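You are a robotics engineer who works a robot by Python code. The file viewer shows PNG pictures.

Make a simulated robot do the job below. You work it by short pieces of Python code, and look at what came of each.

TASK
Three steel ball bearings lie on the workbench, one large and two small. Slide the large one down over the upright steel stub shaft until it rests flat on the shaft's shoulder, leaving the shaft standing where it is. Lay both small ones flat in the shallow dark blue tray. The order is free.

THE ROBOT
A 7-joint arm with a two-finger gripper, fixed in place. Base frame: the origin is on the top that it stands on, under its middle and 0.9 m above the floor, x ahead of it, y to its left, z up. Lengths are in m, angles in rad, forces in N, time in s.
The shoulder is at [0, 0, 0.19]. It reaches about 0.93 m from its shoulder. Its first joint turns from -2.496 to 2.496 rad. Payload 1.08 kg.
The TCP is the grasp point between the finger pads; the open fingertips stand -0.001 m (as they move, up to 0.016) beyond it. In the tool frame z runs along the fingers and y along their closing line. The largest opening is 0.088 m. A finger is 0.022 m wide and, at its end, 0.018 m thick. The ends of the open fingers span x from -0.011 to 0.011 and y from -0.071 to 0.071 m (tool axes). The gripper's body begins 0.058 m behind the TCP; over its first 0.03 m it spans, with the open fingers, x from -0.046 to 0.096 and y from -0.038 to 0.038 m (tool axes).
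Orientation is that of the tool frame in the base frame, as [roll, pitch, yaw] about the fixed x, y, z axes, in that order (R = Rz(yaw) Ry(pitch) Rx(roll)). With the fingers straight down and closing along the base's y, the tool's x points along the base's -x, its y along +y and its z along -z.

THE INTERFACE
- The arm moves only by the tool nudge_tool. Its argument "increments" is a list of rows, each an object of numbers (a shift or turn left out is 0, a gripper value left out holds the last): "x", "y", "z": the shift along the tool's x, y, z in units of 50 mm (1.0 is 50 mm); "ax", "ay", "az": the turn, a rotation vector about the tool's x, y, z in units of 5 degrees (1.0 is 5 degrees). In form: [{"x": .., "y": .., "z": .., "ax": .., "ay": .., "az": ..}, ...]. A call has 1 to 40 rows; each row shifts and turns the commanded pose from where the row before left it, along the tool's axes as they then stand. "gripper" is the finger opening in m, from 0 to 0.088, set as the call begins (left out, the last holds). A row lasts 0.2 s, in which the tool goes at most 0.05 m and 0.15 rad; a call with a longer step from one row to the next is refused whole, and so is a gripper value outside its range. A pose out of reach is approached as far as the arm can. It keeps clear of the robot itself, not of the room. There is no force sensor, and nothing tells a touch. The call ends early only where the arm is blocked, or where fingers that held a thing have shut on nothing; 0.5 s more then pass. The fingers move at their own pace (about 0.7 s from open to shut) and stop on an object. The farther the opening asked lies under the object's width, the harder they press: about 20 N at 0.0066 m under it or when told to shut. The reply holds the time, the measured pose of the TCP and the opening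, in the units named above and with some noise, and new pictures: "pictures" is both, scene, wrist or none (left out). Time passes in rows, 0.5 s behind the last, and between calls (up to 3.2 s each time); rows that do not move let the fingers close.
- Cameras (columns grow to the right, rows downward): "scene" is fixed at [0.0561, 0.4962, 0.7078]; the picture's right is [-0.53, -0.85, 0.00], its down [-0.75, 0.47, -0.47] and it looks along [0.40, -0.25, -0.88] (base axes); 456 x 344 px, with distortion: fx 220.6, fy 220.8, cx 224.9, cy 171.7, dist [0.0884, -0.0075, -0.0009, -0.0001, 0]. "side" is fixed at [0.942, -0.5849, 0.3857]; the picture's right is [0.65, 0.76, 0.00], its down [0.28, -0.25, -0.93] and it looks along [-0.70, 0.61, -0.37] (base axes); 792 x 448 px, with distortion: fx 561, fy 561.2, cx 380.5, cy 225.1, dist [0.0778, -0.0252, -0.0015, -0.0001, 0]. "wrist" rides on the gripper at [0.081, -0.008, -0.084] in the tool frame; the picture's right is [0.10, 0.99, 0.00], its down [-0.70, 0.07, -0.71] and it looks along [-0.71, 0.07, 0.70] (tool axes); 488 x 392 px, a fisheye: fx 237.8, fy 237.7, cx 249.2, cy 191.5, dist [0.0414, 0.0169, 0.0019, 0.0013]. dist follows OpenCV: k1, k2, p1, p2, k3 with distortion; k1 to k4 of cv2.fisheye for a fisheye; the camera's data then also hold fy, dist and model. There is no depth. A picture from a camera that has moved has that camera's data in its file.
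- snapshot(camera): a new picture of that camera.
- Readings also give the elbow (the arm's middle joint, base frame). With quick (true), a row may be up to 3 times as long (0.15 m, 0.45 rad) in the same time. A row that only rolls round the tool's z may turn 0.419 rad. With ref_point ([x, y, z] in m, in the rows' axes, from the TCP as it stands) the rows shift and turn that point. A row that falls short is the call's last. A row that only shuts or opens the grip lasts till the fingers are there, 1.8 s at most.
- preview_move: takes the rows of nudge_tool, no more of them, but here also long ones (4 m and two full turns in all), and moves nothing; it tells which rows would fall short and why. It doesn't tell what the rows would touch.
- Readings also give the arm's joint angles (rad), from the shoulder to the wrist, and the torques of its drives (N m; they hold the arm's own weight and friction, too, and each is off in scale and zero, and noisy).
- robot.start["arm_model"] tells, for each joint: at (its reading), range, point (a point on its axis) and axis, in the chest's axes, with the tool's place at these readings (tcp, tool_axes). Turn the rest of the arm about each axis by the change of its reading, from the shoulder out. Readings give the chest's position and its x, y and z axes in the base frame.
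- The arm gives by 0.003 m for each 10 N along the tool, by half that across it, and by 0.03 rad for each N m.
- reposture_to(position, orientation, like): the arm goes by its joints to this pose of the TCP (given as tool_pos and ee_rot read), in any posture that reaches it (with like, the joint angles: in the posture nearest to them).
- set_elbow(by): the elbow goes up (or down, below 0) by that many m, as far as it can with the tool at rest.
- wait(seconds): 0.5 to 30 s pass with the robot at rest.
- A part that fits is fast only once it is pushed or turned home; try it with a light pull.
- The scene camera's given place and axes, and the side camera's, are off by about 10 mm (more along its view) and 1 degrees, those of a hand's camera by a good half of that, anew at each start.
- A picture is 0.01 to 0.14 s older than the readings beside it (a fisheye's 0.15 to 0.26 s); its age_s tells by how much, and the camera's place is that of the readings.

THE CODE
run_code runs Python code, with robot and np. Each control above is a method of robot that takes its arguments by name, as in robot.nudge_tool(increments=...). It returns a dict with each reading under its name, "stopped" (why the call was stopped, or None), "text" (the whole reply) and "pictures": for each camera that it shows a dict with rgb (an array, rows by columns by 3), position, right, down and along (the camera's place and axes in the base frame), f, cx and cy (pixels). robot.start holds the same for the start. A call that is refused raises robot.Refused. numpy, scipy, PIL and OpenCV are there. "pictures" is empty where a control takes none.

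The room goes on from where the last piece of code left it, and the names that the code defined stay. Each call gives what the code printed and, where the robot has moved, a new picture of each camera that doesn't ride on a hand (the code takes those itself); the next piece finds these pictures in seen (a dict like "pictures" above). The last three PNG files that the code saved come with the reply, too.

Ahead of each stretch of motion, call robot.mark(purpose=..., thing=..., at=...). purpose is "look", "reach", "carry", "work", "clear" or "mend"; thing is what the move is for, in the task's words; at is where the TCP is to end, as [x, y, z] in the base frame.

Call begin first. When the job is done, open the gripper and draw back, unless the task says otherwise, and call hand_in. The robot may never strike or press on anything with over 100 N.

Request:
begin()

```text
The code runs in /workdir/runs/start0.
t: 0.0
tool_pos: [0.3951, 0.3317, 0.2674]
ee_rot: [-3.139, 0.001, 3.141]
gripper_width: 0.0878
joint angles: [-0.682, 0.29, -0.009, 0.201, 0.012, 0.49, 0.696]
joint torques: [-1.29, -9.83, 0.28, -2.56, 0.14, -0.02, -0.08]
elbow: [0.257, 0.2139, 0.5335]
chest position: [-0.0001, 0.0, 0.2753]
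chest axes: [[1.0, 0.0004, 0.0], [-0.0004, 1.0, 0.0], [0.0, 0.0, 1.0]]
at 0 s; pictures: scene, side
```

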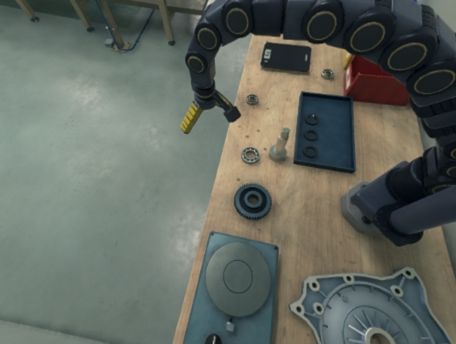

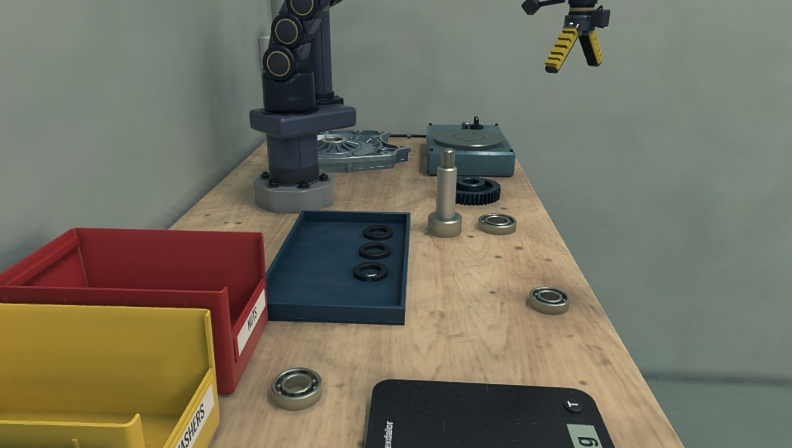

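```python
from PIL import Image
import cv2
s=robot.start
for k,v in s.items():
    if k!='pictures': print(k,v)
for k,v in s['pictures'].items():
    print(k,{a:b for a,b in v.items() if a!='rgb'}, v['rgb'].shape)
def save(rgb,name,sc=2,box=None):
    im=Image.fromarray(rgb)
    if box: im=im.crop(box)
    im=im.resize((int(im.width*sc),int(im.height*sc)),Image.BICUBIC); im.save(name)
save(s['pictures']['scene']['rgb'],'a.png',6,(200,40,400,240))
save(s['pictures']['side']['rgb'],'b.png',3,(240,120,620,448))
w=robot.snapshot(camera='wrist')
print({k:v for k,v in w.items() if k!='pictures'})
print({a:b for a,b in w['pictures']['wrist'].items() if a!='rgb'})
save(w['pictures']['wrist']['rgb'],'c.png',2)
```

```text
stopped None
text t: 0.0
tool_pos: [0.3951, 0.3317, 0.2674]
ee_rot: [-3.139, 0.001, 3.141]
gripper_width: 0.0878
joint angles: [-0.682, 0.29, -0.009, 0.201, 0.012, 0.49, 0.696]
joint torques: [-1.29, -9.83, 0.28, -2.56, 0.14, -0.02, -0.08]
elbow: [0.257, 0.2139, 0.5335]
chest position: [-0.0001, 0.0, 0.2753]
chest axes: [[1.0, 0.0004, 0.0], [-0.0004, 1.0, 0.0], [0.0, 0.0, 1.0]]
t 0.0
tool_pos [0.3951, 0.3317, 0.2674]
ee_rot [-3.139, 0.001, 3.141]
gripper_width 0.0878
joint angles [-0.682, 0.29, -0.009, 0.201, 0.012, 0.49, 0.696]
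joint torques [-1.29, -9.83, 0.28, -2.56, 0.14, -0.02, -0.08]
elbow [0.257, 0.2139, 0.5335]
chest position [-0.0001, 0.0, 0.2753]
chest axes [[1.0, 0.0004, 0.0], [-0.0004, 1.0, 0.0], [0.0, 0.0, 1.0]]
arm_model {'at': [-0.68312, 0.28972, -0.00942, 0.20054, 0.01222, 0.48991, 0.69621], 'range': [[-2.46091, 2.46091], [-0.41888, 0.64577], [-0.62832, 0.62832], [-0.29671, 0.64577], [-2.86234, 2.86234], [-0.68068, 0.68068], [-3.00197, 3.00197]], 'point': [[0.0, 0.0, -0.085], [0.0362, 0.0295, 0.1007], [0.1023, 0.084, 0.173], [0.256, 0.2141, 0.2583], [0.2988, 0.2498, 0.2526], [0.3957, 0.3308, 0.1665], [0.3957, 0.3308, 0.1065]], 'axis': [[0.0, 0.0, -1.0], [-1.8937, 2.3268, 0.0], [1.0011, 0.8148, -1.5277], [-2.5689, 3.0657, -0.0484], [0.7634, 0.6381, -0.1008], [-1.924, 2.3018, 0.0002], [0.0001, 0.0001, -1.0]], 'slides': [False, False, False, False, False, False, False], 'tcp': [0.3957, 0.3309, -0.0084], 'tool_axes': [[-1.0, -0.0001, -0.0001], [-0.0001, 1.0, 0.0001], [0.0001, 0.0001, -1.0]]}
scene {'position': array([0.0561, 0.4962, 0.7078]), 'right': array([-0.5327, -0.8463,  0.    ]), 'down': array([-0.7458,  0.4695, -0.4726]), 'along': array([ 0.3999, -0.2517, -0.8813]), 'f': 220.6, 'cx': 224.9, 'cy': 171.7, 'fy': 220.8, 'dist': array([ 0.0884, -0.0075, -0.0009, -0.0001,  0.    ]), 'model': 'radial', 'age_s': 0.091} (344, 456, 3)
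wrist {'position': array([0.315 , 0.3231, 0.3508]), 'right': array([-0.1026,  0.9948,  0.0011]), 'down': array([0.701 , 0.0714, 0.7095]), 'along': array([ 0.7057,  0.0735, -0.7047]), 'f': 237.8, 'cx': 249.2, 'cy': 191.5, 'fy': 237.7, 'dist': array([0.0414, 0.0169, 0.0019, 0.0013]), 'model': 'fisheye', 'age_s': 0.168} (392, 488, 3)
side {'position': array([ 0.942 , -0.5849,  0.3857]), 'right': array([0.6549, 0.7557, 0.    ]), 'down': array([ 0.2828, -0.2451, -0.9274]), 'along': array([-0.7008,  0.6074, -0.3742]), 'f': 561.0, 'cx': 380.5, 'cy': 225.1, 'fy': 561.2, 'dist': array([ 0.0778, -0.0252, -0.0015, -0.0001,  0.    ]), 'model': 'radial', 'age_s': 0.092} (448, 792, 3)
{'stopped': None, 'text': 'taken', 'taken': ''}
{'position': array([0.315 , 0.3231, 0.3508]), 'right': array([-0.1026,  0.9948,  0.0011]), 'down': array([0.701 , 0.0714, 0.7095]), 'along': array([ 0.7057,  0.0735, -0.7047]), 'f': 237.8, 'cx': 249.2, 'cy': 191.5, 'fy': 237.7, 'dist': array([0.0414, 0.0169, 0.0019, 0.0013]), 'model': 'fisheye', 'age_s': 0.168}
at 0 s; pictures: a.png, b.png, c.png
```

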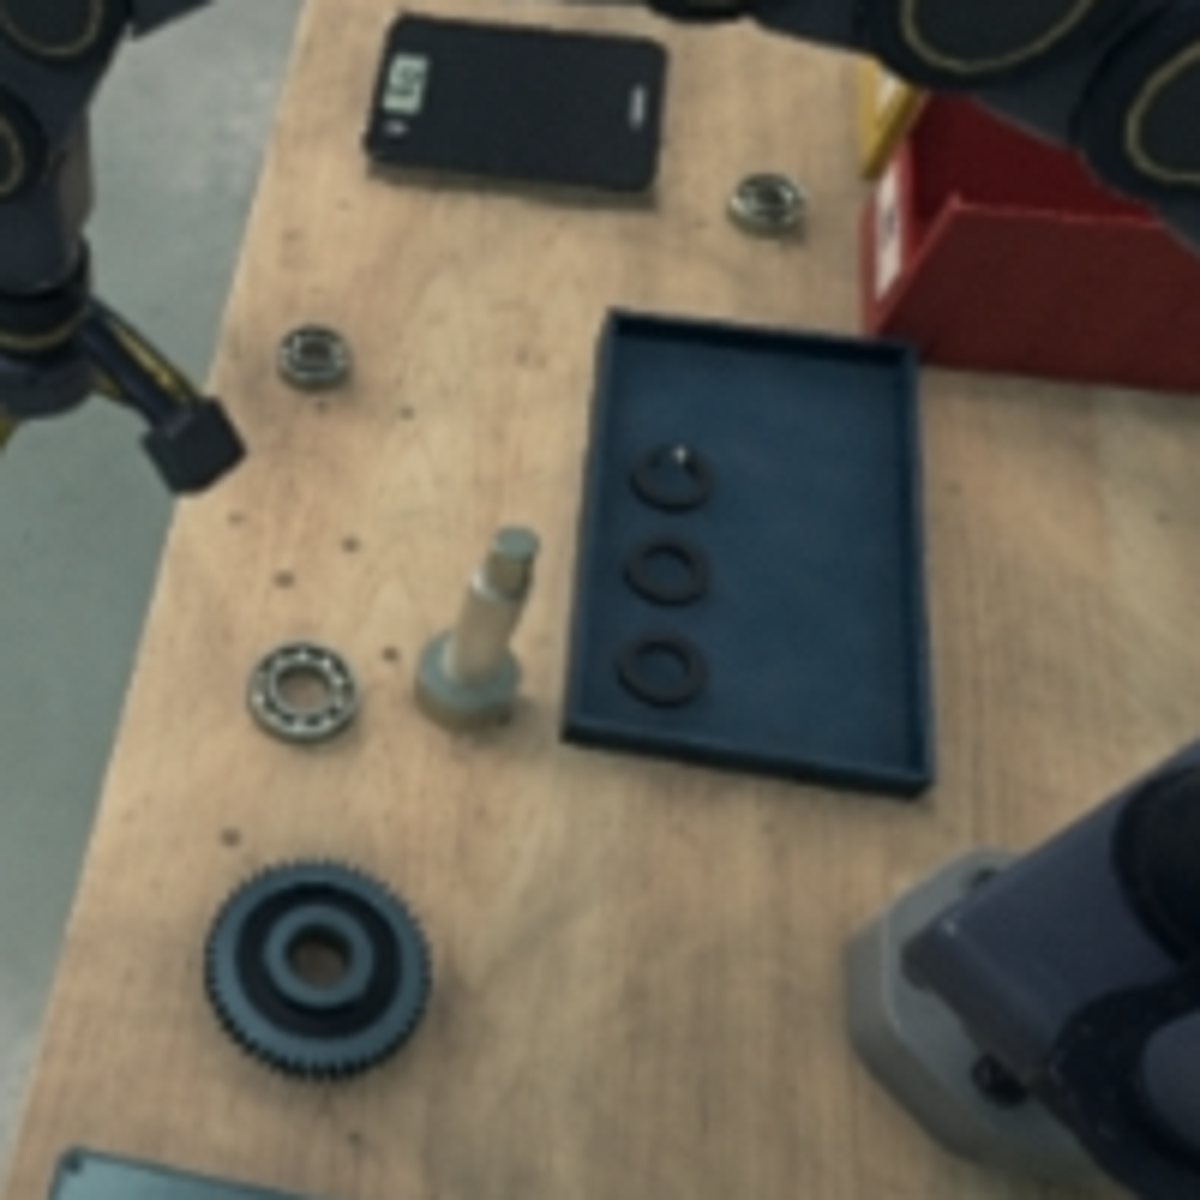

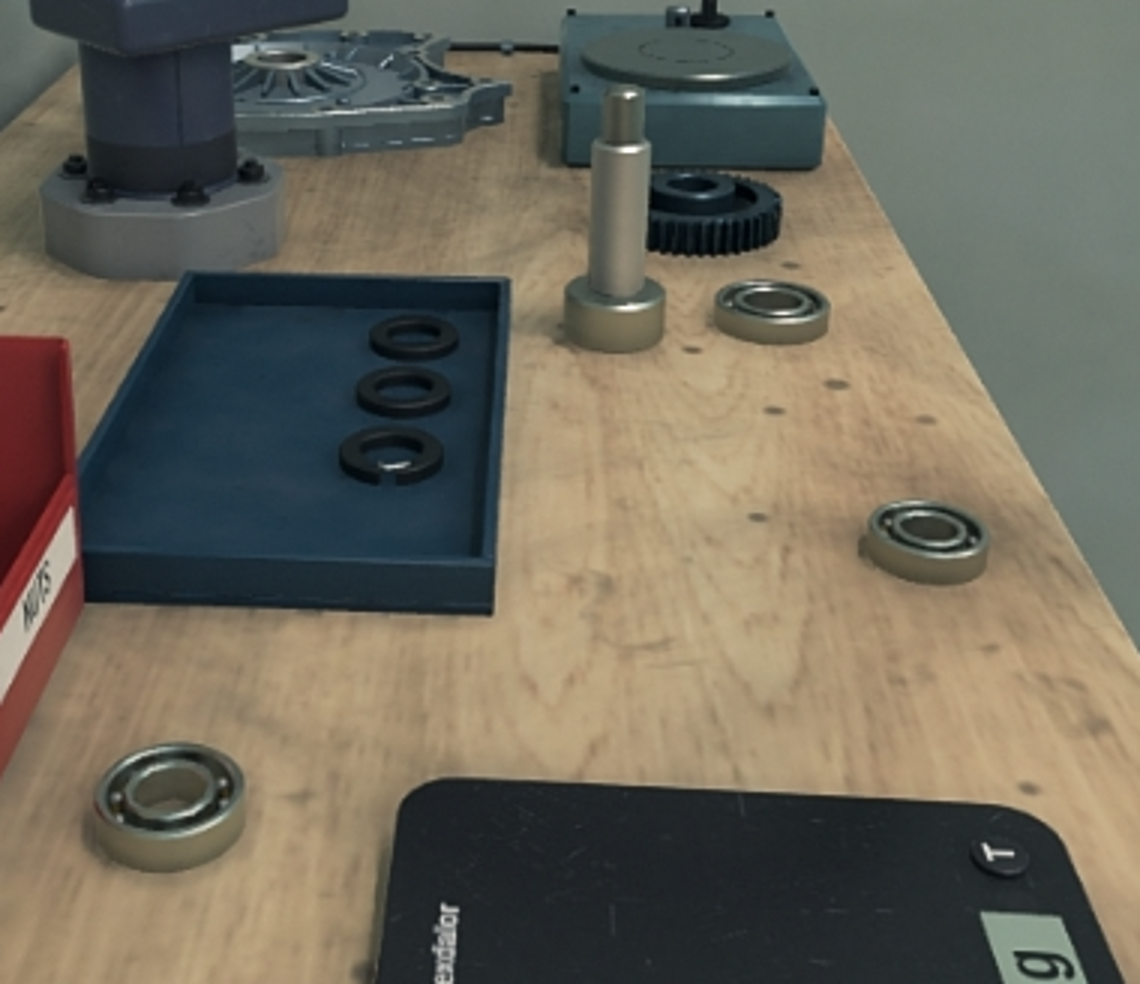

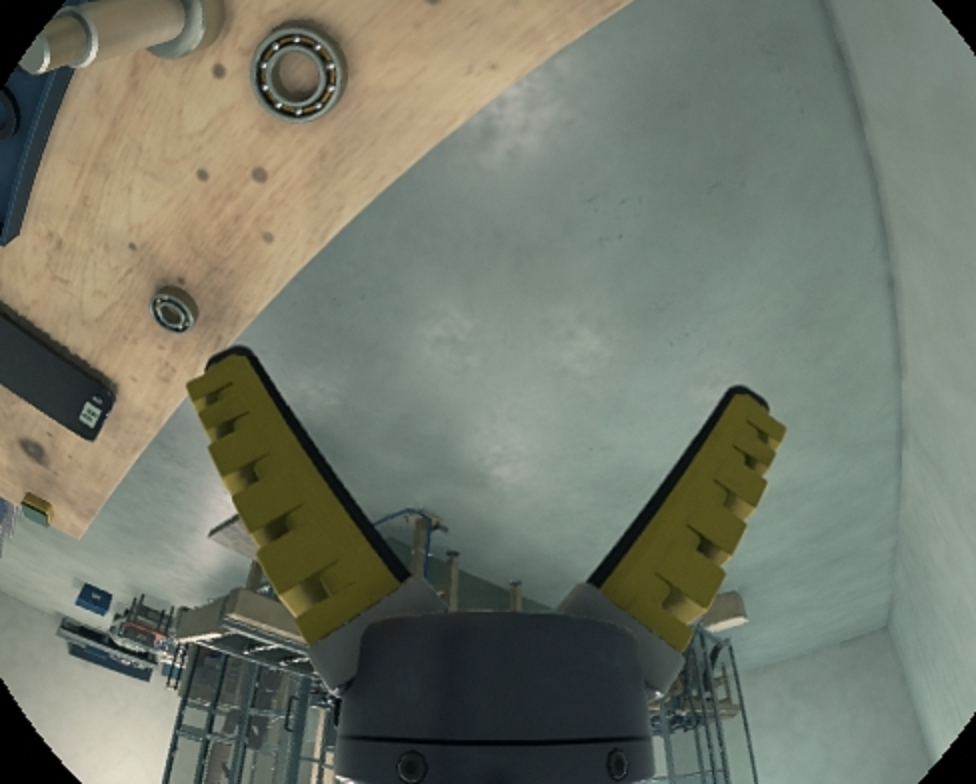

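```python
from scipy.spatial.transform import Rotation as Rot
from scipy.optimize import least_squares
def Kof(c): return np.array([[c['f'],0,c['cx']],[0,c['fy'],c['cy']],[0,0,1.]])
def Rof(c):
    R=np.array([c['right'],c['down'],c['along']]).T
    u,_,vt=np.linalg.svd(R); return u@vt
def ray(c,uv):
    p=np.array(uv,float).reshape(-1,1,2)
    if c['model']=='fisheye': n=cv2.fisheye.undistortPoints(p,Kof(c),np.array(c['dist']))
    else: n=cv2.undistortPoints(p,Kof(c),np.array(c['dist']))
    n=n.reshape(-1,2); d=np.c_[n,np.ones(len(n))]@Rof(c).T
    return d/np.linalg.norm(d,axis=1,keepdims=True)
def proj(c,P):
    P=np.array(P,float).reshape(-1,3); q=(P-c['position'])@Rof(c)
    if c['model']=='fisheye':
        r=np.hypot(q[:,0],q[:,1]); th=np.arctan2(r,q[:,2]); k=c['dist']
        td=th*(1+k[0]*th**2+k[1]*th**4+k[2]*th**6+k[3]*th**8); s_=td/np.maximum(r,1e-12)
        return np.c_[c['f']*q[:,0]*s_+c['cx'],c['fy']*q[:,1]*s_+c['cy']]
    return cv2.projectPoints(q.reshape(-1,1,3),np.zeros(3),np.zeros(3),Kof(c),np.array(c['dist']))[0].reshape(-1,2)
def onz(c,uv,z):
    d=ray(c,uv); t=(z-c['position'][2])/d[:,2]; return c['position']+d*t[:,None]
def tri(obs):
    A=np.zeros((3,3));b=np.zeros(3)
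    for c,uv in obs:
        d=ray(c,uv)[0];M=np.eye(3)-np.outer(d,d);A+=M;b+=M@c['position']
    P=np.linalg.solve(A,b); return P,[np.round(proj(c,P)[0]-uv,1) for c,uv in obs]
np.set_printoptions(precision=4,suppress=True)
P0=s['pictures'];SC,SI,W0=P0['scene'],P0['side'],P0['wrist']
from PIL import ImageDraw
def zoom(c,box,sc,pts=None,grid=10):
    rgb=c['rgb'] if isinstance(c,dict) else c
    im=Image.fromarray(np.clip(rgb,0,255).astype(np.uint8)).crop(box); im=im.resize((im.width*sc,im.height*sc),Image.BICUBIC)
    d=ImageDraw.Draw(im)
    if grid:
        for u in range(-(-box[0]//grid)*grid,box[2],grid):
            x=(u+.5-box[0])*sc; d.line([x,0,x,6],fill='yellow'); d.text((x+2,6),str(u),fill='yellow')
        for v in range(-(-box[1]//grid)*grid,box[3],grid):
            y=(v+.5-box[1])*sc; d.line([0,y,6,y],fill='yellow'); d.text((8,y-4),str(v),fill='yellow')
    if pts is not None:
        for p in pts:
            x=(p[0]+.5-box[0])*sc;y=(p[1]+.5-box[1])*sc; d.ellipse([x-1,y-1,x+1,y+1],fill='red')
    return im
def sheet(ims,name):
    W=sum(i.width for i in ims);H=max(i.height for i in ims);o=Image.new('RGB',(W,H));x=0
    for i in ims:o.paste(i,(x,0));x+=i.width
    o.save(name)
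def avg(cam,n=6):
    cs=[robot.snapshot(camera=cam)['pictures'][cam] for _ in range(n)]
    c=dict(cs[-1]); c['rgb']=np.mean([x['rgb'].astype(float) for x in cs],0)
    for k in ['position','right','down','along']: c[k]=np.mean([x[k] for x in cs],0)
    return c
SC=avg('scene');SI=avg('side');W0=avg('wrist')
for n,a,b,c in [('L',(250,155),(497,220),(149,37)),('S1',(252,98.5),(549,296),(86,156)),('S2',(327.5,73),(296,383.5),None),('top',(285.5,130),(448,150),(17,28))]:
    o=[(SC,a),(SI,b)]+([(W0,c)] if c else [])
    print(n,tri(o),[onz(c_,u,0.012) for c_,u in o])
sheet([zoom(SI,(415,135,530,250),8)],'a.png')
sheet([zoom(W0,(0,0,190,180),5)],'b.png')
sheet([zoom(SC,(230,115,300,175),12)],'c.png')
print(robot.snapshot(camera='wrist')['pictures']['wrist']['position'],W0['position'])
```

```text
L (array([0.3724, 0.1883, 0.0185]), [array([-0. ,  1.8]), array([ 1.7, -0.5]), array([-4. ,  2.3])]) [array([[0.3817, 0.1808, 0.012 ]]), array([[0.3621, 0.1975, 0.012 ]]), array([[0.3706, 0.1918, 0.012 ]])]
S1 (array([0.5926, 0.0192, 0.018 ]), [array([0.8, 2.6]), array([3.2, 0.1]), array([-1.9,  3.9])]) [array([[0.6113, 0.0092, 0.012 ]]), array([[0.584 , 0.0259, 0.012 ]]), array([[0.587 , 0.0228, 0.012 ]])]
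S2 (array([ 0.5392, -0.3442,  0.0284]), [array([ 0.6, -0.1]), array([2.2, 0.7])]) [array([[ 0.5519, -0.3621,  0.012 ]]), array([[ 0.5181, -0.3342,  0.012 ]])]
top (array([0.3268, 0.1007, 0.1507]), [array([0.1, 2. ]), array([1.8, 0.4]), array([-5.3,  4. ])]) [array([[ 0.4022, -0.0037,  0.012 ]]), array([[-0.0425,  0.5052,  0.012 ]]), array([[ 0.3308, -0.039 ,  0.012 ]])]
[0.315  0.3231 0.3508] [0.315  0.3231 0.3508]
at 0 s; pictures: a.png, b.png, c.png
```

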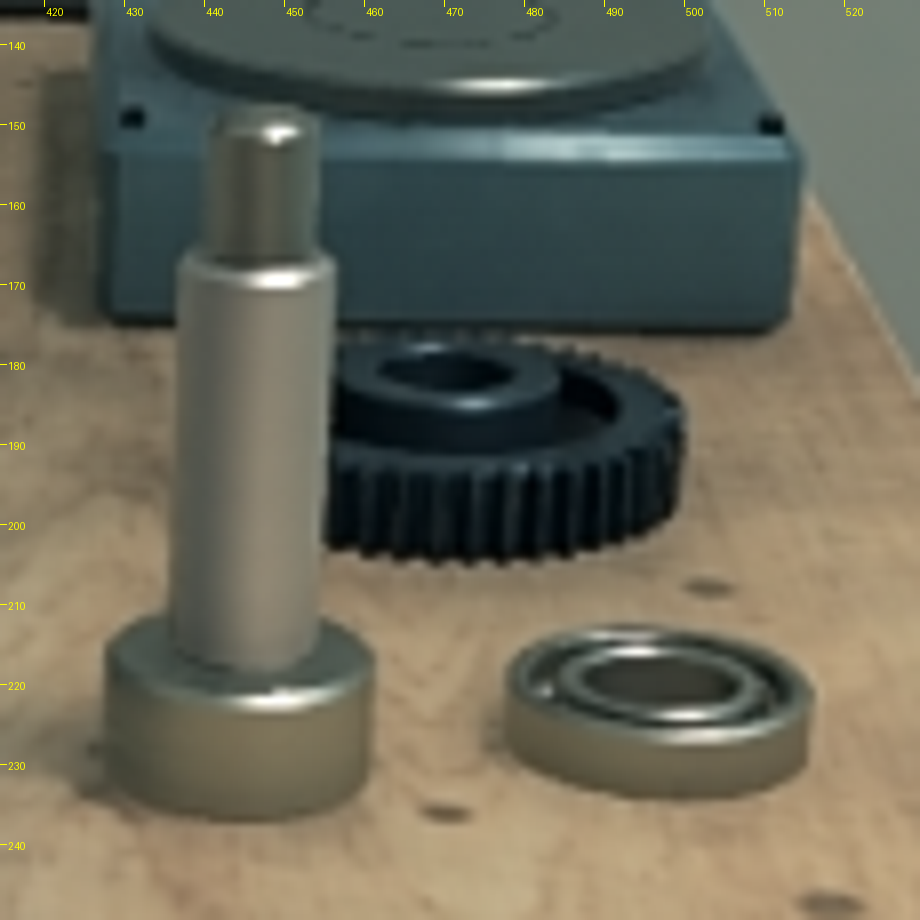

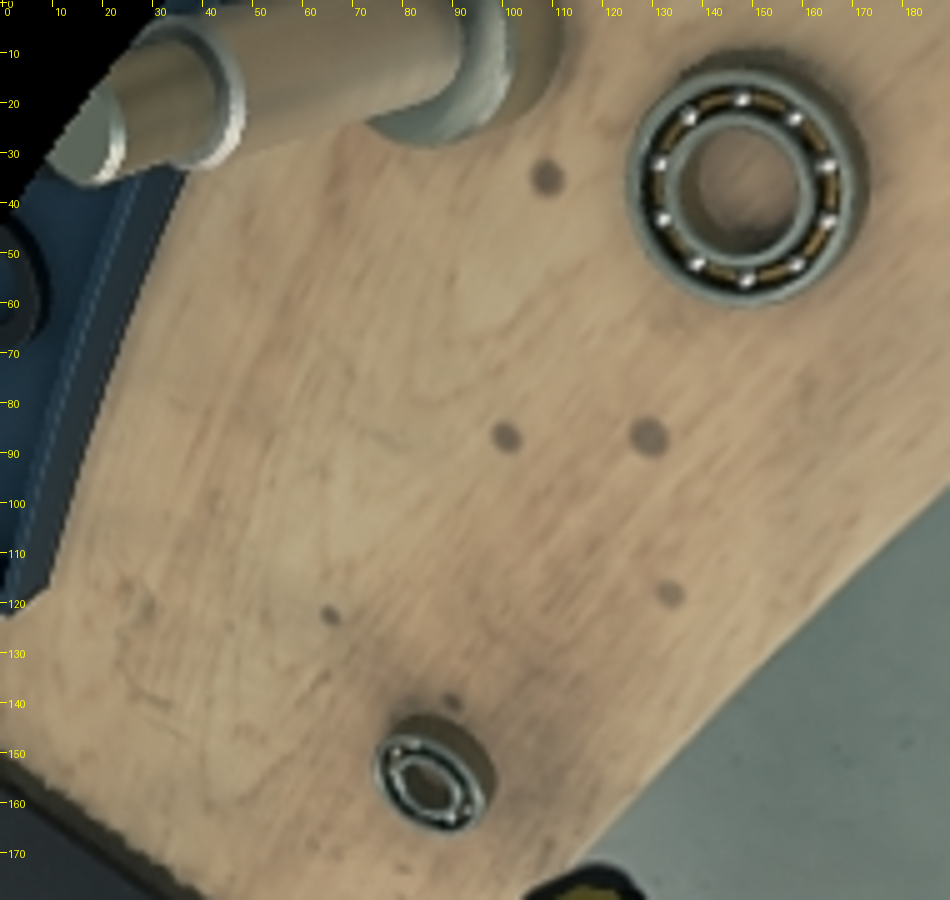

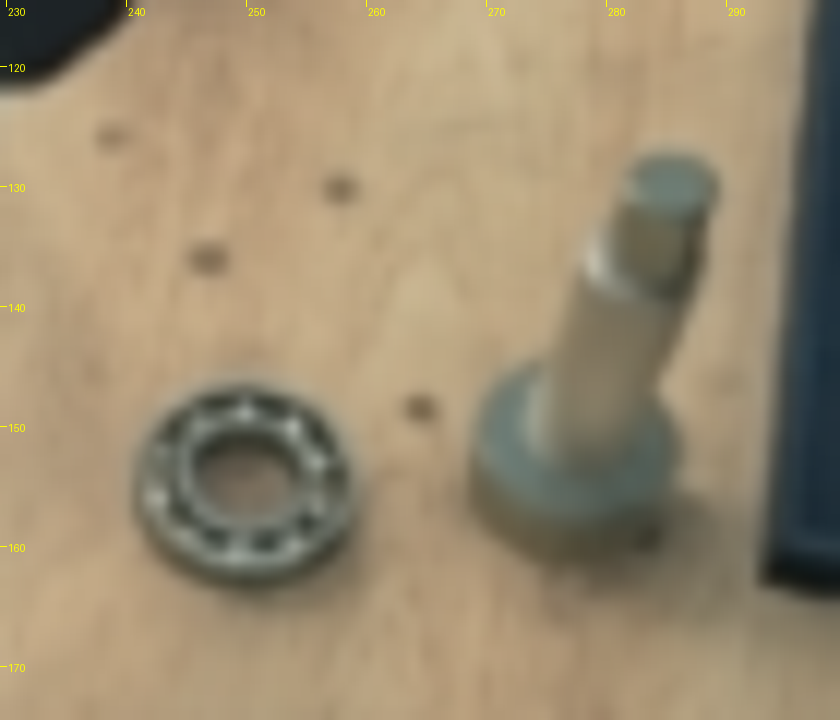

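```python
def spot(c,uv,r=5):
    g=np.asarray(c['rgb'],float).mean(2);u0,v0=int(round(uv[0])),int(round(uv[1]))
    ys,xs=np.mgrid[v0-r:v0+r+1,u0-r:u0+r+1];p=g[ys,xs]
    def f(x):
        dx=xs-x[0];dy=ys-x[1];q=(x[2]*dx+x[3]*dy)**2+(x[4]*dy)**2
        return (x[5]+x[7]*dx+x[8]*dy-x[6]*np.exp(-q**1.5)-p).ravel()
    o=least_squares(f,[uv[0],uv[1],2/r,0,2/r,np.median(p),np.median(p)-p.min(),0,0]); return o.x[:2]
spots={'A':{'W0':(108.7,35.2),'SC':(264.5,148.5),'SI':(470,236)},
'B':{'W0':(100.7,87),'SC':(257.8,130.2),'SI':(497.5,256.5)},
'C':{'W0':(129.3,87),'SC':(246.8,136.1),'SI':(518.5,247.8)},
'D':{'W0':(133.5,118.3),'SC':(238.8,125.9),'SI':(548.3,259.5)},
'E':{'W0':(65.6,122.6),'SC':(267.3,108.3),'SI':(492,292)},
'G':{'SC':(238,179),'SI':(503,207.7)}}
CAM={'W0':W0,'SC':SC,'SI':SI}
for n,o in spots.items():
    for k in o:
        o[k]=spot(CAM[k],o[k],3 if k=='SC' else 6); print(n,k,o[k],onz(CAM[k],o[k],0))
sheet([zoom(SI,(510,0,630,90),8)],'a.png')
sheet([zoom(SC,(170,50,260,145),10)],'b.png')
def ortho(c,z=0,x0=0.0,x1=0.85,y0=-0.5,y1=0.45,res=0.002):
    xs=np.arange(x1,x0,-res);ys=np.arange(y1,y0,-res);X,Y=np.meshgrid(xs,ys,indexing='ij')
    P=np.c_[X.ravel(),Y.ravel(),np.full(X.size,z)];uv=proj(c,P).astype(np.float32)
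    q=(P-c['position'])@Rof(c); uv[q[:,2]<0.3*np.linalg.norm(q,axis=1)]=-10
    uv=uv.reshape(*X.shape,2)
    return Image.fromarray(cv2.remap(np.asarray(c['rgb']).astype(np.uint8),uv[...,0],uv[...,1],cv2.INTER_CUBIC))
sheet([ortho(c) for c in (SC,SI,W0)],'c.png')
```

```text
A W0 [108.9345  35.1052] [[0.3659 0.1237 0.    ]]
A SC [264.6208 148.6468] [[0.3809 0.1115 0.    ]]
A SI [470.1775 236.2051] [[0.3616 0.1256 0.    ]]
B W0 [100.8743  87.0392] [[0.4489 0.0926 0.    ]]
B SC [257.911 130.323] [[0.4662 0.0811 0.    ]]
B SI [497.5559 256.471 ] [[0.445 0.095 0.   ]]
C W0 [129.5105  87.1211] [[0.4508 0.1458 0.    ]]
C SC [246.8919 136.1434] [[0.4662 0.1349 0.    ]]
C SI [518.414  247.7201] [[0.446  0.1485 0.    ]]
D W0 [133.5237 118.3738] [[0.5085 0.143  0.    ]]
D SC [238.8481 126.0089] [[0.5256 0.1335 0.    ]]
D SI [548.0718 259.5699] [[0.5042 0.146  0.    ]]
E W0 [ 65.6898 122.8519] [[ 0.5168 -0.0077  0.    ]]
E SC [267.3201 108.308 ] [[ 0.5396 -0.0211  0.    ]]
E SI [492.2325 292.0625] [[ 0.5144 -0.0052  0.    ]]
G SC [237.9259 179.1674] [[0.3269 0.2707 0.    ]]
G SI [503.3928 208.0725] [[0.3111 0.2836 0.    ]]
at 0 s; pictures: a.png, b.png, c.png
```

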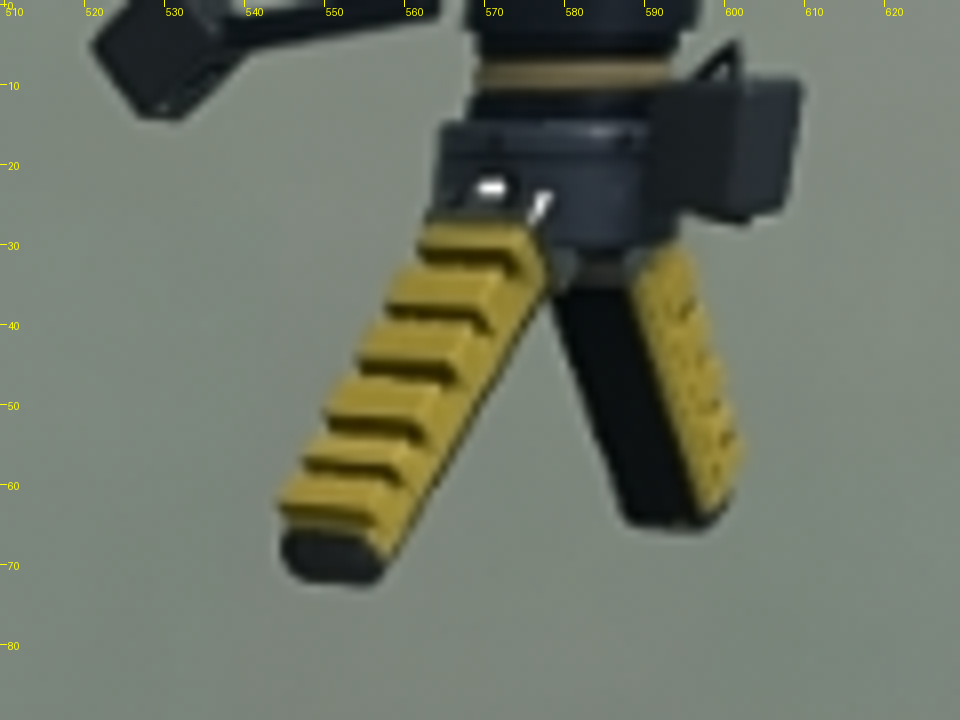

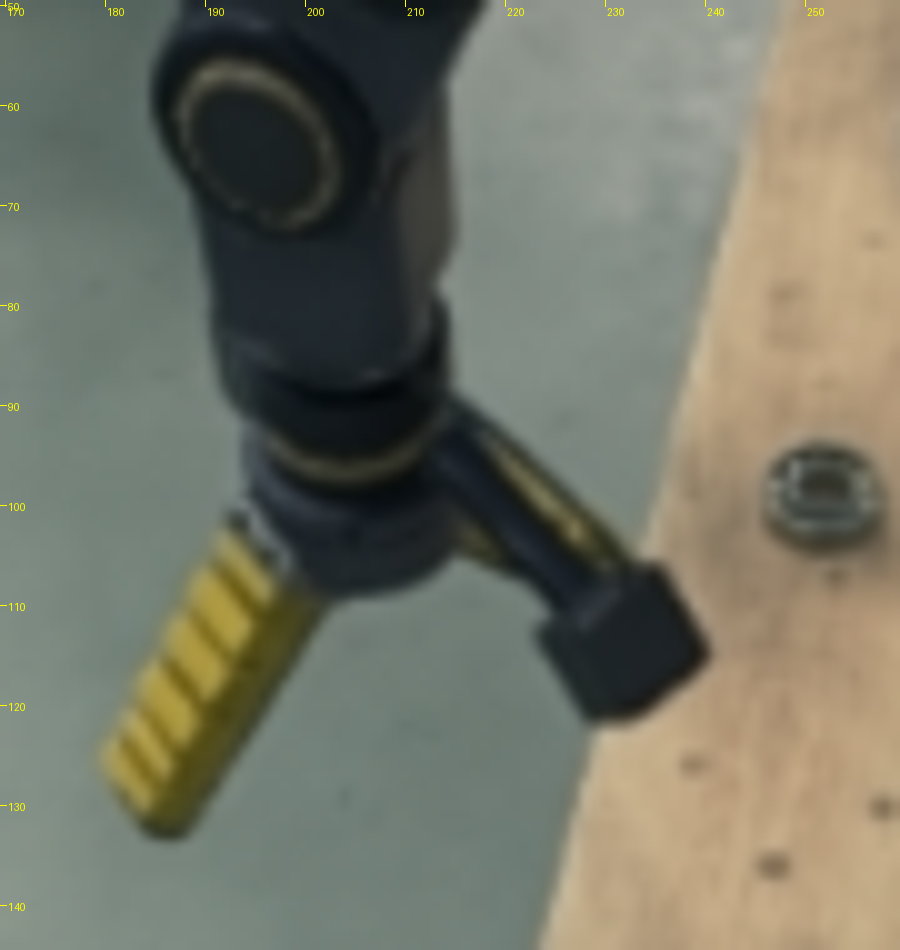

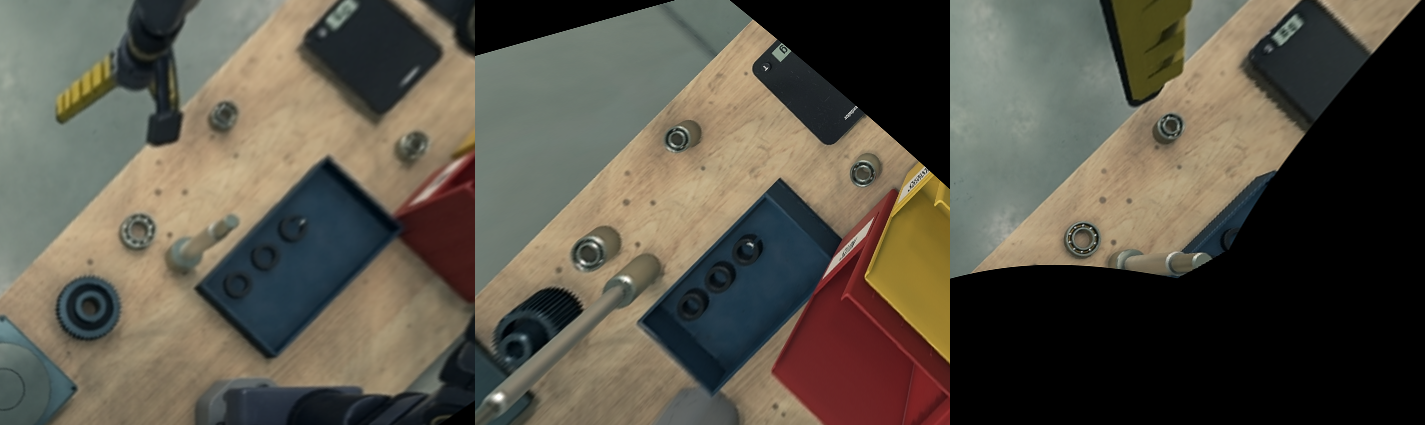

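```python
sheet([zoom(SI,(520,275,580,325),10),zoom(SI,(262,358,332,418),10)],'a.png')
sheet([zoom(SC,(285,55,375,180),8)],'b.png')
sheet([zoom(SI,(200,200,430,340),5)],'c.png')
am=s['arm_model']
r=robot.preview_move(increments=[{'x':-3.8,'y':-6.2,'z':2}]);print(r)
```

```text
{'stopped': None, 'text': 'every row is in reach', 'every row is in reach': '', 'pictures': {}}
at 0 s; pictures: scene, side, a.png, b.png, c.png
```

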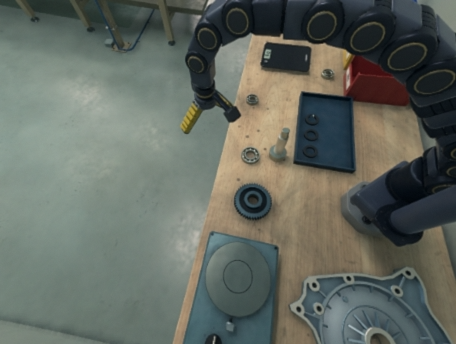

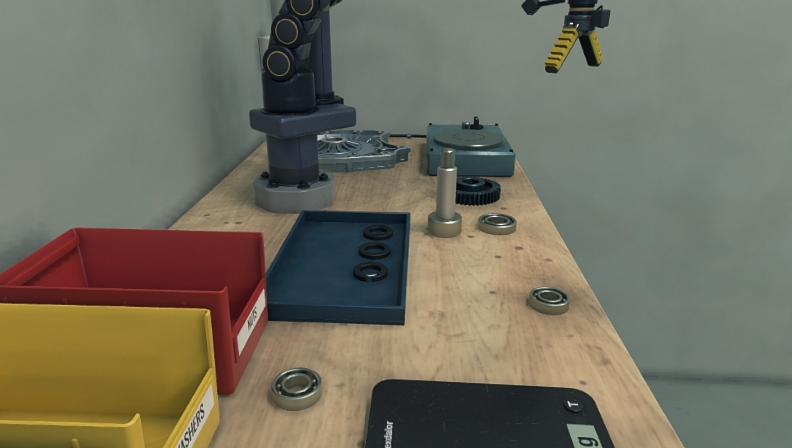

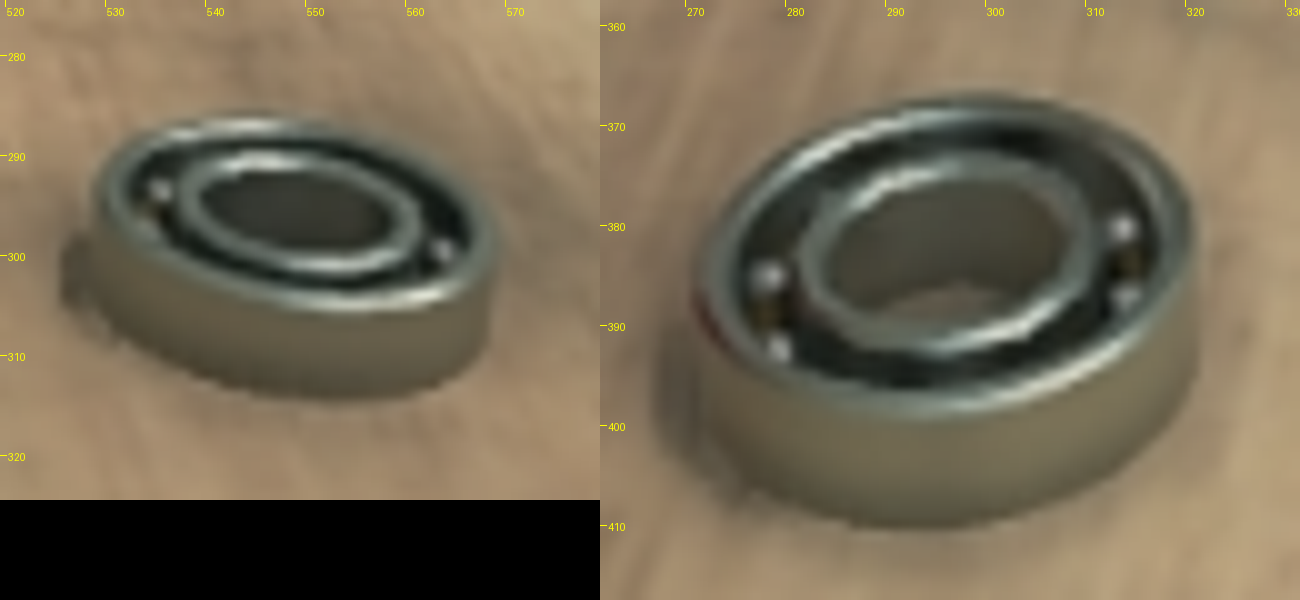

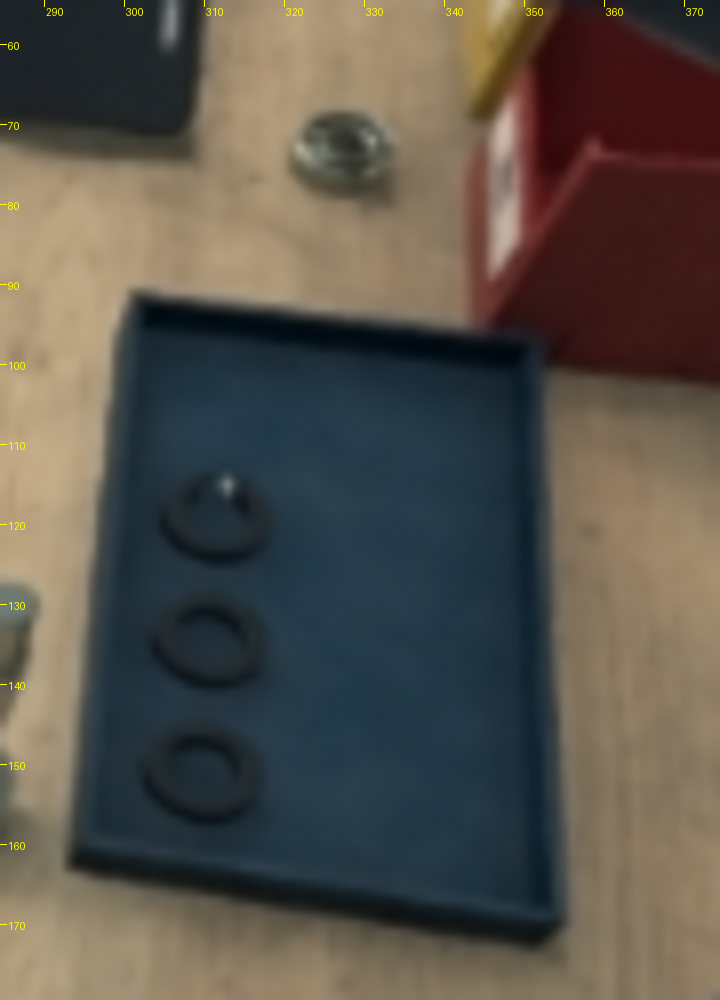

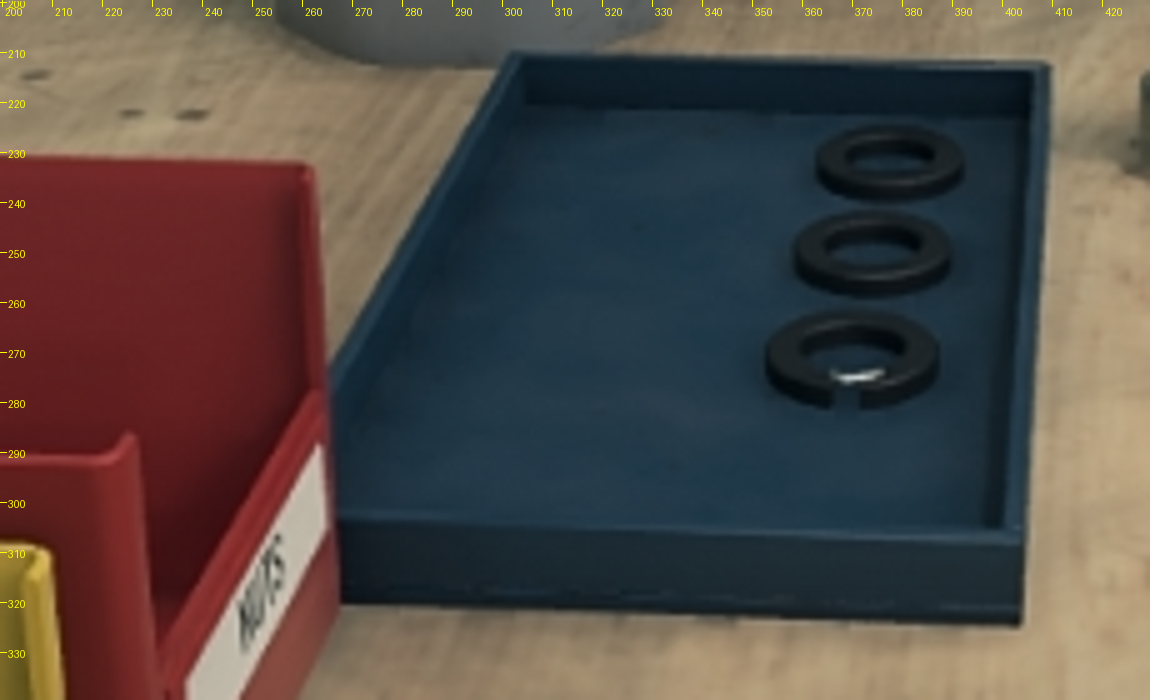

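```python
def corr(c,x):
    R=Rof(c);c2=dict(c);c2['position']=c['position']+R@x[:3];R2=R@Rot.from_rotvec(x[3:6]).as_matrix()
    c2['right'],c2['down'],c2['along']=R2.T;return c2
pts={n:dict(o) for n,o in spots.items()}
flat=set(pts)
pts['L']={'W0':(147.9,37.0),'SC':(249.8,154.2),'SI':(496.6,219.4)}
pts['S1']={'W0':(85.3,156),'SC':(251.9,98.1),'SI':(549,295.5)}
pts['S2']={'SC':(327.5,72.3),'SI':(296,382.5)}
pts['top']={'SC':(285.5,130),'SI':(447.8,150)}
pts['t1']={'SC':(301,90.8),'SI':(404.5,307.5)}
pts['t2']={'SC':(293.8,160),'SI':(409.5,211.8)}
pts['t3']={'SC':(355.3,169.5),'SI':(301.5,209.6)}
def BA0():
    names=list(pts);cams=['W0','SC','SI']
    X0=np.concatenate([np.zeros(18)]+[tri([(CAM[k],u) for k,u in pts[n].items()])[0] for n in names])
    def f(X):
        cs={k:corr(CAM[k],X[6*i:6*i+6]) for i,k in enumerate(cams)};r=[]
        for i,k in enumerate(cams):
            m=.55 if k=='W0' else 1
            r+=list(X[6*i:6*i+3]/(np.array([.006,.006,.01])*m))+list(X[6*i+3:6*i+6]/(.01*m))
        PP={n:X[18+3*j:21+3*j] for j,n in enumerate(names)}
        for n,P in PP.items():
            for k,u in pts[n].items(): r+=list((proj(cs[k],P)[0]-u)/(.2 if n in flat else .5))
            if n in flat:r.append(P[2]/.0003)
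        r+=[(PP['S1'][2]-PP['S2'][2])/.0005,(PP['t1'][2]-PP['t2'][2])/.0005,(PP['t1'][2]-PP['t3'][2])/.0005]
        return np.array(r)
    o=least_squares(f,X0);X=o.x
    print(o.cost,X[:18].reshape(3,6))
    return {k:X[6*i:6*i+6] for i,k in enumerate(cams)},{n:X[18+3*j:21+3*j] for j,n in enumerate(names)}
CX,PP=BA0();print(PP)
sc,si,w0=corr(SC,CX['SC']),corr(SI,CX['SI']),corr(W0,CX['W0'])
def circ(c,r,z,n=60):
    a=np.linspace(0,2*np.pi,n,endpoint=False);return np.c_[c[0]+r*np.cos(a),c[1]+r*np.sin(a),np.full(n,z)]
def width(c,a,b,P):
    d=ray(c,[a,b]);return np.linalg.norm(d[0]-d[1])*np.linalg.norm(P-c['position'])
T=PP['top']
print('L OD',width(si,(477.3,219.4),(516,219.4),PP['L']),width(w0,(124.8,37),(170.8,37),PP['L']),'ID',width(w0,(136,37),(159.6,37),PP['L']))
print('S',width(si,(271,384),(321,381),PP['S2']),width(si,(528.5,294),(569.3,297),PP['S1']))
print('shaft',width(si,(440.5,155),(454.5,155),T),width(si,(436.5,175),(456,175),T-[0,0,.04]),width(si,(427.5,220),(461.2,220),T-[0,0,.12]))
for z in np.arange(0,.16,.01):print(z,proj(si,[T[0],T[1],z]))
print('edge',onz(w0,[(315,0),(250,38),(200,88),(130,160)],0))
```

```text
6.924541174572767 [[ 0.     -0.0006  0.0001 -0.0015  0.0032 -0.0053]
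 [-0.0013  0.0004  0.002  -0.0138 -0.0015  0.0187]
 [-0.0004  0.0014 -0.0022 -0.0008  0.0032  0.0003]]
{'A': array([ 0.3673,  0.1237, -0.0001]), 'B': array([ 0.4505,  0.093 , -0.    ]), 'C': array([0.4519, 0.1461, 0.    ]), 'D': array([0.5098, 0.1437, 0.    ]), 'E': array([ 0.5193, -0.0072, -0.    ]), 'G': array([0.3177, 0.2811, 0.    ]), 'L': array([0.3708, 0.1912, 0.0149]), 'S1': array([0.5893, 0.0226, 0.0135]), 'S2': array([ 0.5228, -0.3357,  0.0136]), 'top': array([0.3215, 0.1063, 0.1475]), 't1': array([ 0.5006, -0.1602,  0.0253]), 't2': array([0.2602, 0.0804, 0.0254]), 't3': array([ 0.1214, -0.0614,  0.0253])}
L OD 0.06777340192041624 0.0626428729186994 ID 0.03218582248684685
S 0.051122388629026495 0.051817393093461846
shaft 0.023366010654809793 0.0330654893235757 0.05896704580752606
0.0 [[443.8667 231.0051]]
0.01 [[444.1117 225.8085]]
0.02 [[444.3594 220.5722]]
0.03 [[444.6099 215.2955]]
0.04 [[444.8631 209.9778]]
0.05 [[445.1193 204.6183]]
0.06 [[445.3783 199.2164]]
0.07 [[445.6403 193.7713]]
0.08 [[445.9054 188.2822]]
0.09 [[446.1735 182.7483]]
0.1 [[446.4447 177.169 ]]
0.11 [[446.7192 171.5433]]
0.12 [[446.9968 165.8704]]
0.13 [[447.2778 160.1494]]
0.14 [[447.5622 154.3796]]
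0.15 [[447.85 148.56]]
edge [[0.304  0.4081 0.    ]
 [0.3696 0.3301 0.    ]
 [0.4513 0.2624 0.    ]
 [0.6038 0.1167 0.    ]]
at 0 s; pictures: none, as the robot has not moved
```

```python
Rt0=np.array(am['tool_axes']).T; pt0=np.array(am['tcp'])+np.array([0,0,0.2752])
u_,_,vt=np.linalg.svd(Rt0);Rt0=u_@vt
Rtc=Rt0.T@Rof(W0); ptc=Rt0.T@(W0['position']-pt0);print(ptc,Rtc.T)
WT=dict(W0);WT['position']=ptc;WT['right'],WT['down'],WT['along']=Rtc.T
def onx(c,uv,x):
    d=ray(c,uv);t=(x-c['position'][0])/d[:,0];return c['position']+d*t[:,None]
sheet([zoom(W0,(85,160,235,330),4),zoom(W0,(270,160,410,330),4)],'a.png')
print(onx(WT,[(126,177),(165,233),(204,288),(365,196),(330,243),(294,290)],0.011))
print('bin bottom',onz(si,[(267.5,320),(231,394),(220,424)],0))
print('bin front top',tri([(si,(264,278)),(sc,(345.5,92))]),'bin top',tri([(si,(262,232)),(sc,(358.5,72.5))]))
print('scale',onz(sc,[(308.5,73.5),(262,70)],0),onz(si,[(378,381),(366,440)],0.018))
def Rdes(az,tilt=0):
    a=np.radians(az);t=np.radians(tilt);h=np.array([np.cos(a),np.sin(a),0]);up=np.array([0,0,1.])
    z=h*np.sin(t)-up*np.cos(t);x=h*np.cos(t)+up*np.sin(t);return np.c_[x,np.cross(z,x),z]
def rows_of(poses,p,R):
    rows=[]
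    for p2,R2 in poses:
        d=R.T@(np.array(p2)-p)/.05;a=Rot.from_matrix(R.T@R2).as_rotvec()/np.radians(5)
        rows.append(dict(zip(['x','y','z','ax','ay','az'],map(float,np.r_[d,a]))));p,R=np.array(p2),R2
    return rows
for az in (-60,-75,-90,-105,-120):
    R=Rdes(az,52)
    print(az,robot.preview_move(increments=rows_of([([.37,.19,.2],R),([.37,.19,.012],R),([.37,.19,.18],R),([.3215,.106,.18],R),([.3215,.106,.04],R)],pt0,Rt0))['text'])
print(robot.preview_move(increments=rows_of([([.589,.023,.012],Rdes(180)),([.273,-.12,.08],Rdes(180)),([.273,-.12,.015],Rdes(180)),([.273,-.12,.08],Rdes(180)),([.523,-.336,.08],Rdes(90)),([.523,-.336,.012],Rdes(90))],pt0,Rt0))['text'])
```

```text
[ 0.0807 -0.0078 -0.084 ] [[ 0.1024  0.9947 -0.001 ]
 [-0.7011  0.0715 -0.7094]
 [-0.7056  0.0734  0.7048]]
[[ 0.011  -0.0555 -0.0109]
 [ 0.011  -0.0304 -0.038 ]
 [ 0.011  -0.0143 -0.057 ]
 [ 0.011   0.0545 -0.0119]
 [ 0.011   0.0296 -0.0383]
 [ 0.011   0.0135 -0.0566]]
bin bottom [[ 0.3763 -0.2844  0.    ]
 [ 0.4781 -0.3872  0.    ]
 [ 0.5116 -0.4157  0.    ]]
bin front top (array([ 0.3751, -0.2759,  0.0532]), [array([6. , 2.7]), array([ 2.5, -0.6])]) bin top (array([ 0.3844, -0.2862,  0.1257]), [array([-0., -0.]), array([-0.,  0.])])
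scale [[ 0.5767 -0.2814  0.    ]
 [ 0.7145 -0.1265  0.    ]] [[ 0.5813 -0.2738  0.018 ]
 [ 0.6366 -0.3357  0.018 ]]
-60 every row is in reach
-75 every row is in reach
-90 every row is in reach
-105 would fall short: row 1 (row 1: joint 6 at its end (1 is at the shoulder); short by 0.06 m and 0.611 rad; another posture of the arm reaches the last pose)
-120 would fall short: row 1, 2, 3 (row 1: joint 6 at its end (1 is at the shoulder); short by 0.077 m and 0.663 rad; another posture of the arm reaches the last pose)
would fall short: row 5, 6 (row 5: the arm can't take that pose from this posture; short by 0.016 m and 0.07 rad; no clear posture reaches the last pose from here; it does with the tool turned by [0.0, -0.262, 0.0] rad about the base axes)
at 0 s; pictures: scene, side, a.png
```

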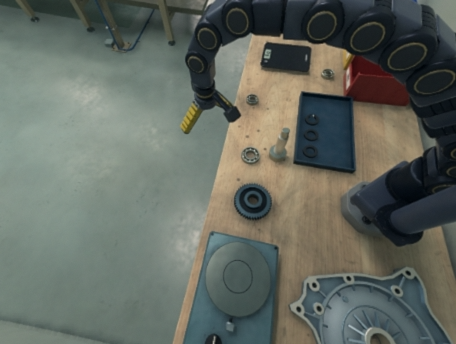

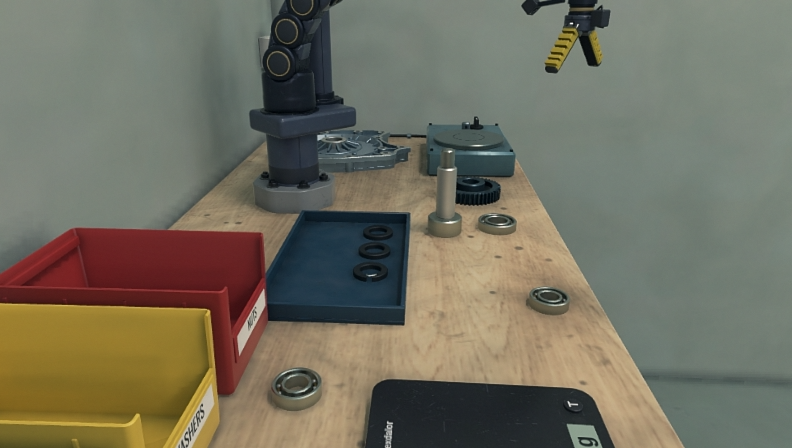

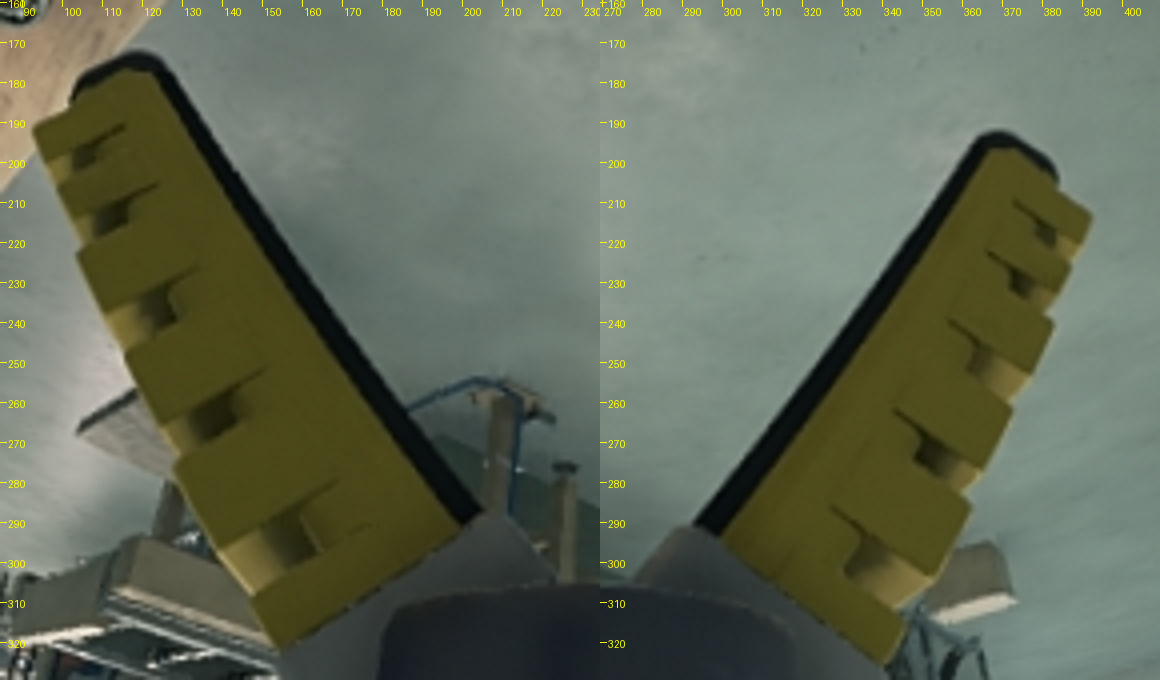

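```python
from scipy.spatial.transform import Slerp
from scipy.interpolate import BSpline
cur={'p':pt0.copy(),'R':Rt0.copy()}
LOG=[]
def plan(ctrl,R2=None,v=.042,w=.13,rspan=(0,1),nmin=2,p0=None,R0=None,Rfun=None):
    p0=cur['p'] if p0 is None else p0;R0=cur['R'] if R0 is None else R0
    C=np.array([p0]+[np.array(c,float) for c in ctrl]);k=min(2,len(C)-1)
    kn=np.r_[[0]*k,np.linspace(0,1,len(C)-k+1),[1]*k];D=BSpline(kn,C,k)(np.linspace(0,1,400))
    L=np.r_[0,np.cumsum(np.linalg.norm(np.diff(D,axis=0),axis=1)+1e-12)];L/=L[-1]
    R2=R0 if R2 is None else R2;sl=Slerp([0,1],Rot.from_matrix([R0,R2]))
    for n in range(nmin,41):
        t=(np.arange(n)+.5);sp=np.minimum(1,np.minimum(t,n-t)/2.0);S=np.cumsum(sp)/sp.sum()
        ps=np.c_[[np.interp(S,L,D[:,i]) for i in range(3)]].T
        fr=np.clip((S-rspan[0])/(rspan[1]-rspan[0]),0,1)
        Rs=sl(fr).as_matrix() if Rfun is None else np.array([Rfun(f) for f in fr])
        rows=rows_of(list(zip(ps,Rs)),p0,R0);A=np.array([list(r.values()) for r in rows])
        if np.linalg.norm(A[:,:3],axis=1).max()*.05<=v and np.linalg.norm(A[:,3:],axis=1).max()*np.radians(5)<=w:break
    return rows,ps,Rs
def report(r):
    Rm=Rot.from_euler('xyz',r['ee_rot']).as_matrix()
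    print('t',r['t'],'stopped',r['stopped'],'pos',r['tool_pos'],'err mm',np.round((np.array(r['tool_pos'])-cur['p'])*1e3,1),'rot err',np.round(Rot.from_matrix(Rm@cur['R'].T).as_rotvec(),4),'w',r['gripper_width'],'\n q',r['joint angles'],'tau',r['joint torques'])
def go(ctrl,R2=None,g=None,**kw):
    rows,ps,Rs=plan(ctrl,R2,**kw)
    pv=robot.preview_move(increments=rows)['text']
    if 'every row' not in pv: print(pv);raise RuntimeError('not in reach')
    r=robot.nudge_tool(increments=rows,**({} if g is None else {'gripper':g}))
    cur['p'],cur['R']=ps[-1],Rs[-1];LOG.append(r);report(r);return r
def grip(g,n=1):
    r=robot.nudge_tool(increments=[{'x':0}]*n,gripper=g);LOG.append(r);report(r);return r
VIEWS={}
def look(name):
    v={'w':avg('wrist',4),'si':avg('side',4),'sc':avg('scene',4),'r':LOG[-1],'p':cur['p'].copy(),'R':cur['R'].copy()};VIEWS[name]=v;return v
S1=PP['S1']
robot.mark(purpose='reach',thing='first small bearing',at=[S1[0],S1[1],0.014])
r=go([[.55,.08,.2],[S1[0],S1[1],.06]],Rdes(180),g=0.066)
v=look('s1pre');save(v['w']['rgb'].astype(np.uint8),'a.png',2)
sheet([zoom(v['si'],(470,150,630,330),6)],'b.png')
```

```text
t 3.0 stopped None pos [0.5895, 0.0225, 0.0593] err mm [ 0.2 -0.1 -0.7] rot err [-0.0006  0.001  -0.0006] w 0.0669 
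 q [-0.276, 0.539, 0.162, 0.017, 0.017, 0.485, -0.052] tau [-1.8, -11.2, 0.57, -3.63, 0.02, 0.05, -0.11]
at 3 s; pictures: scene, side, a.png, b.png
```

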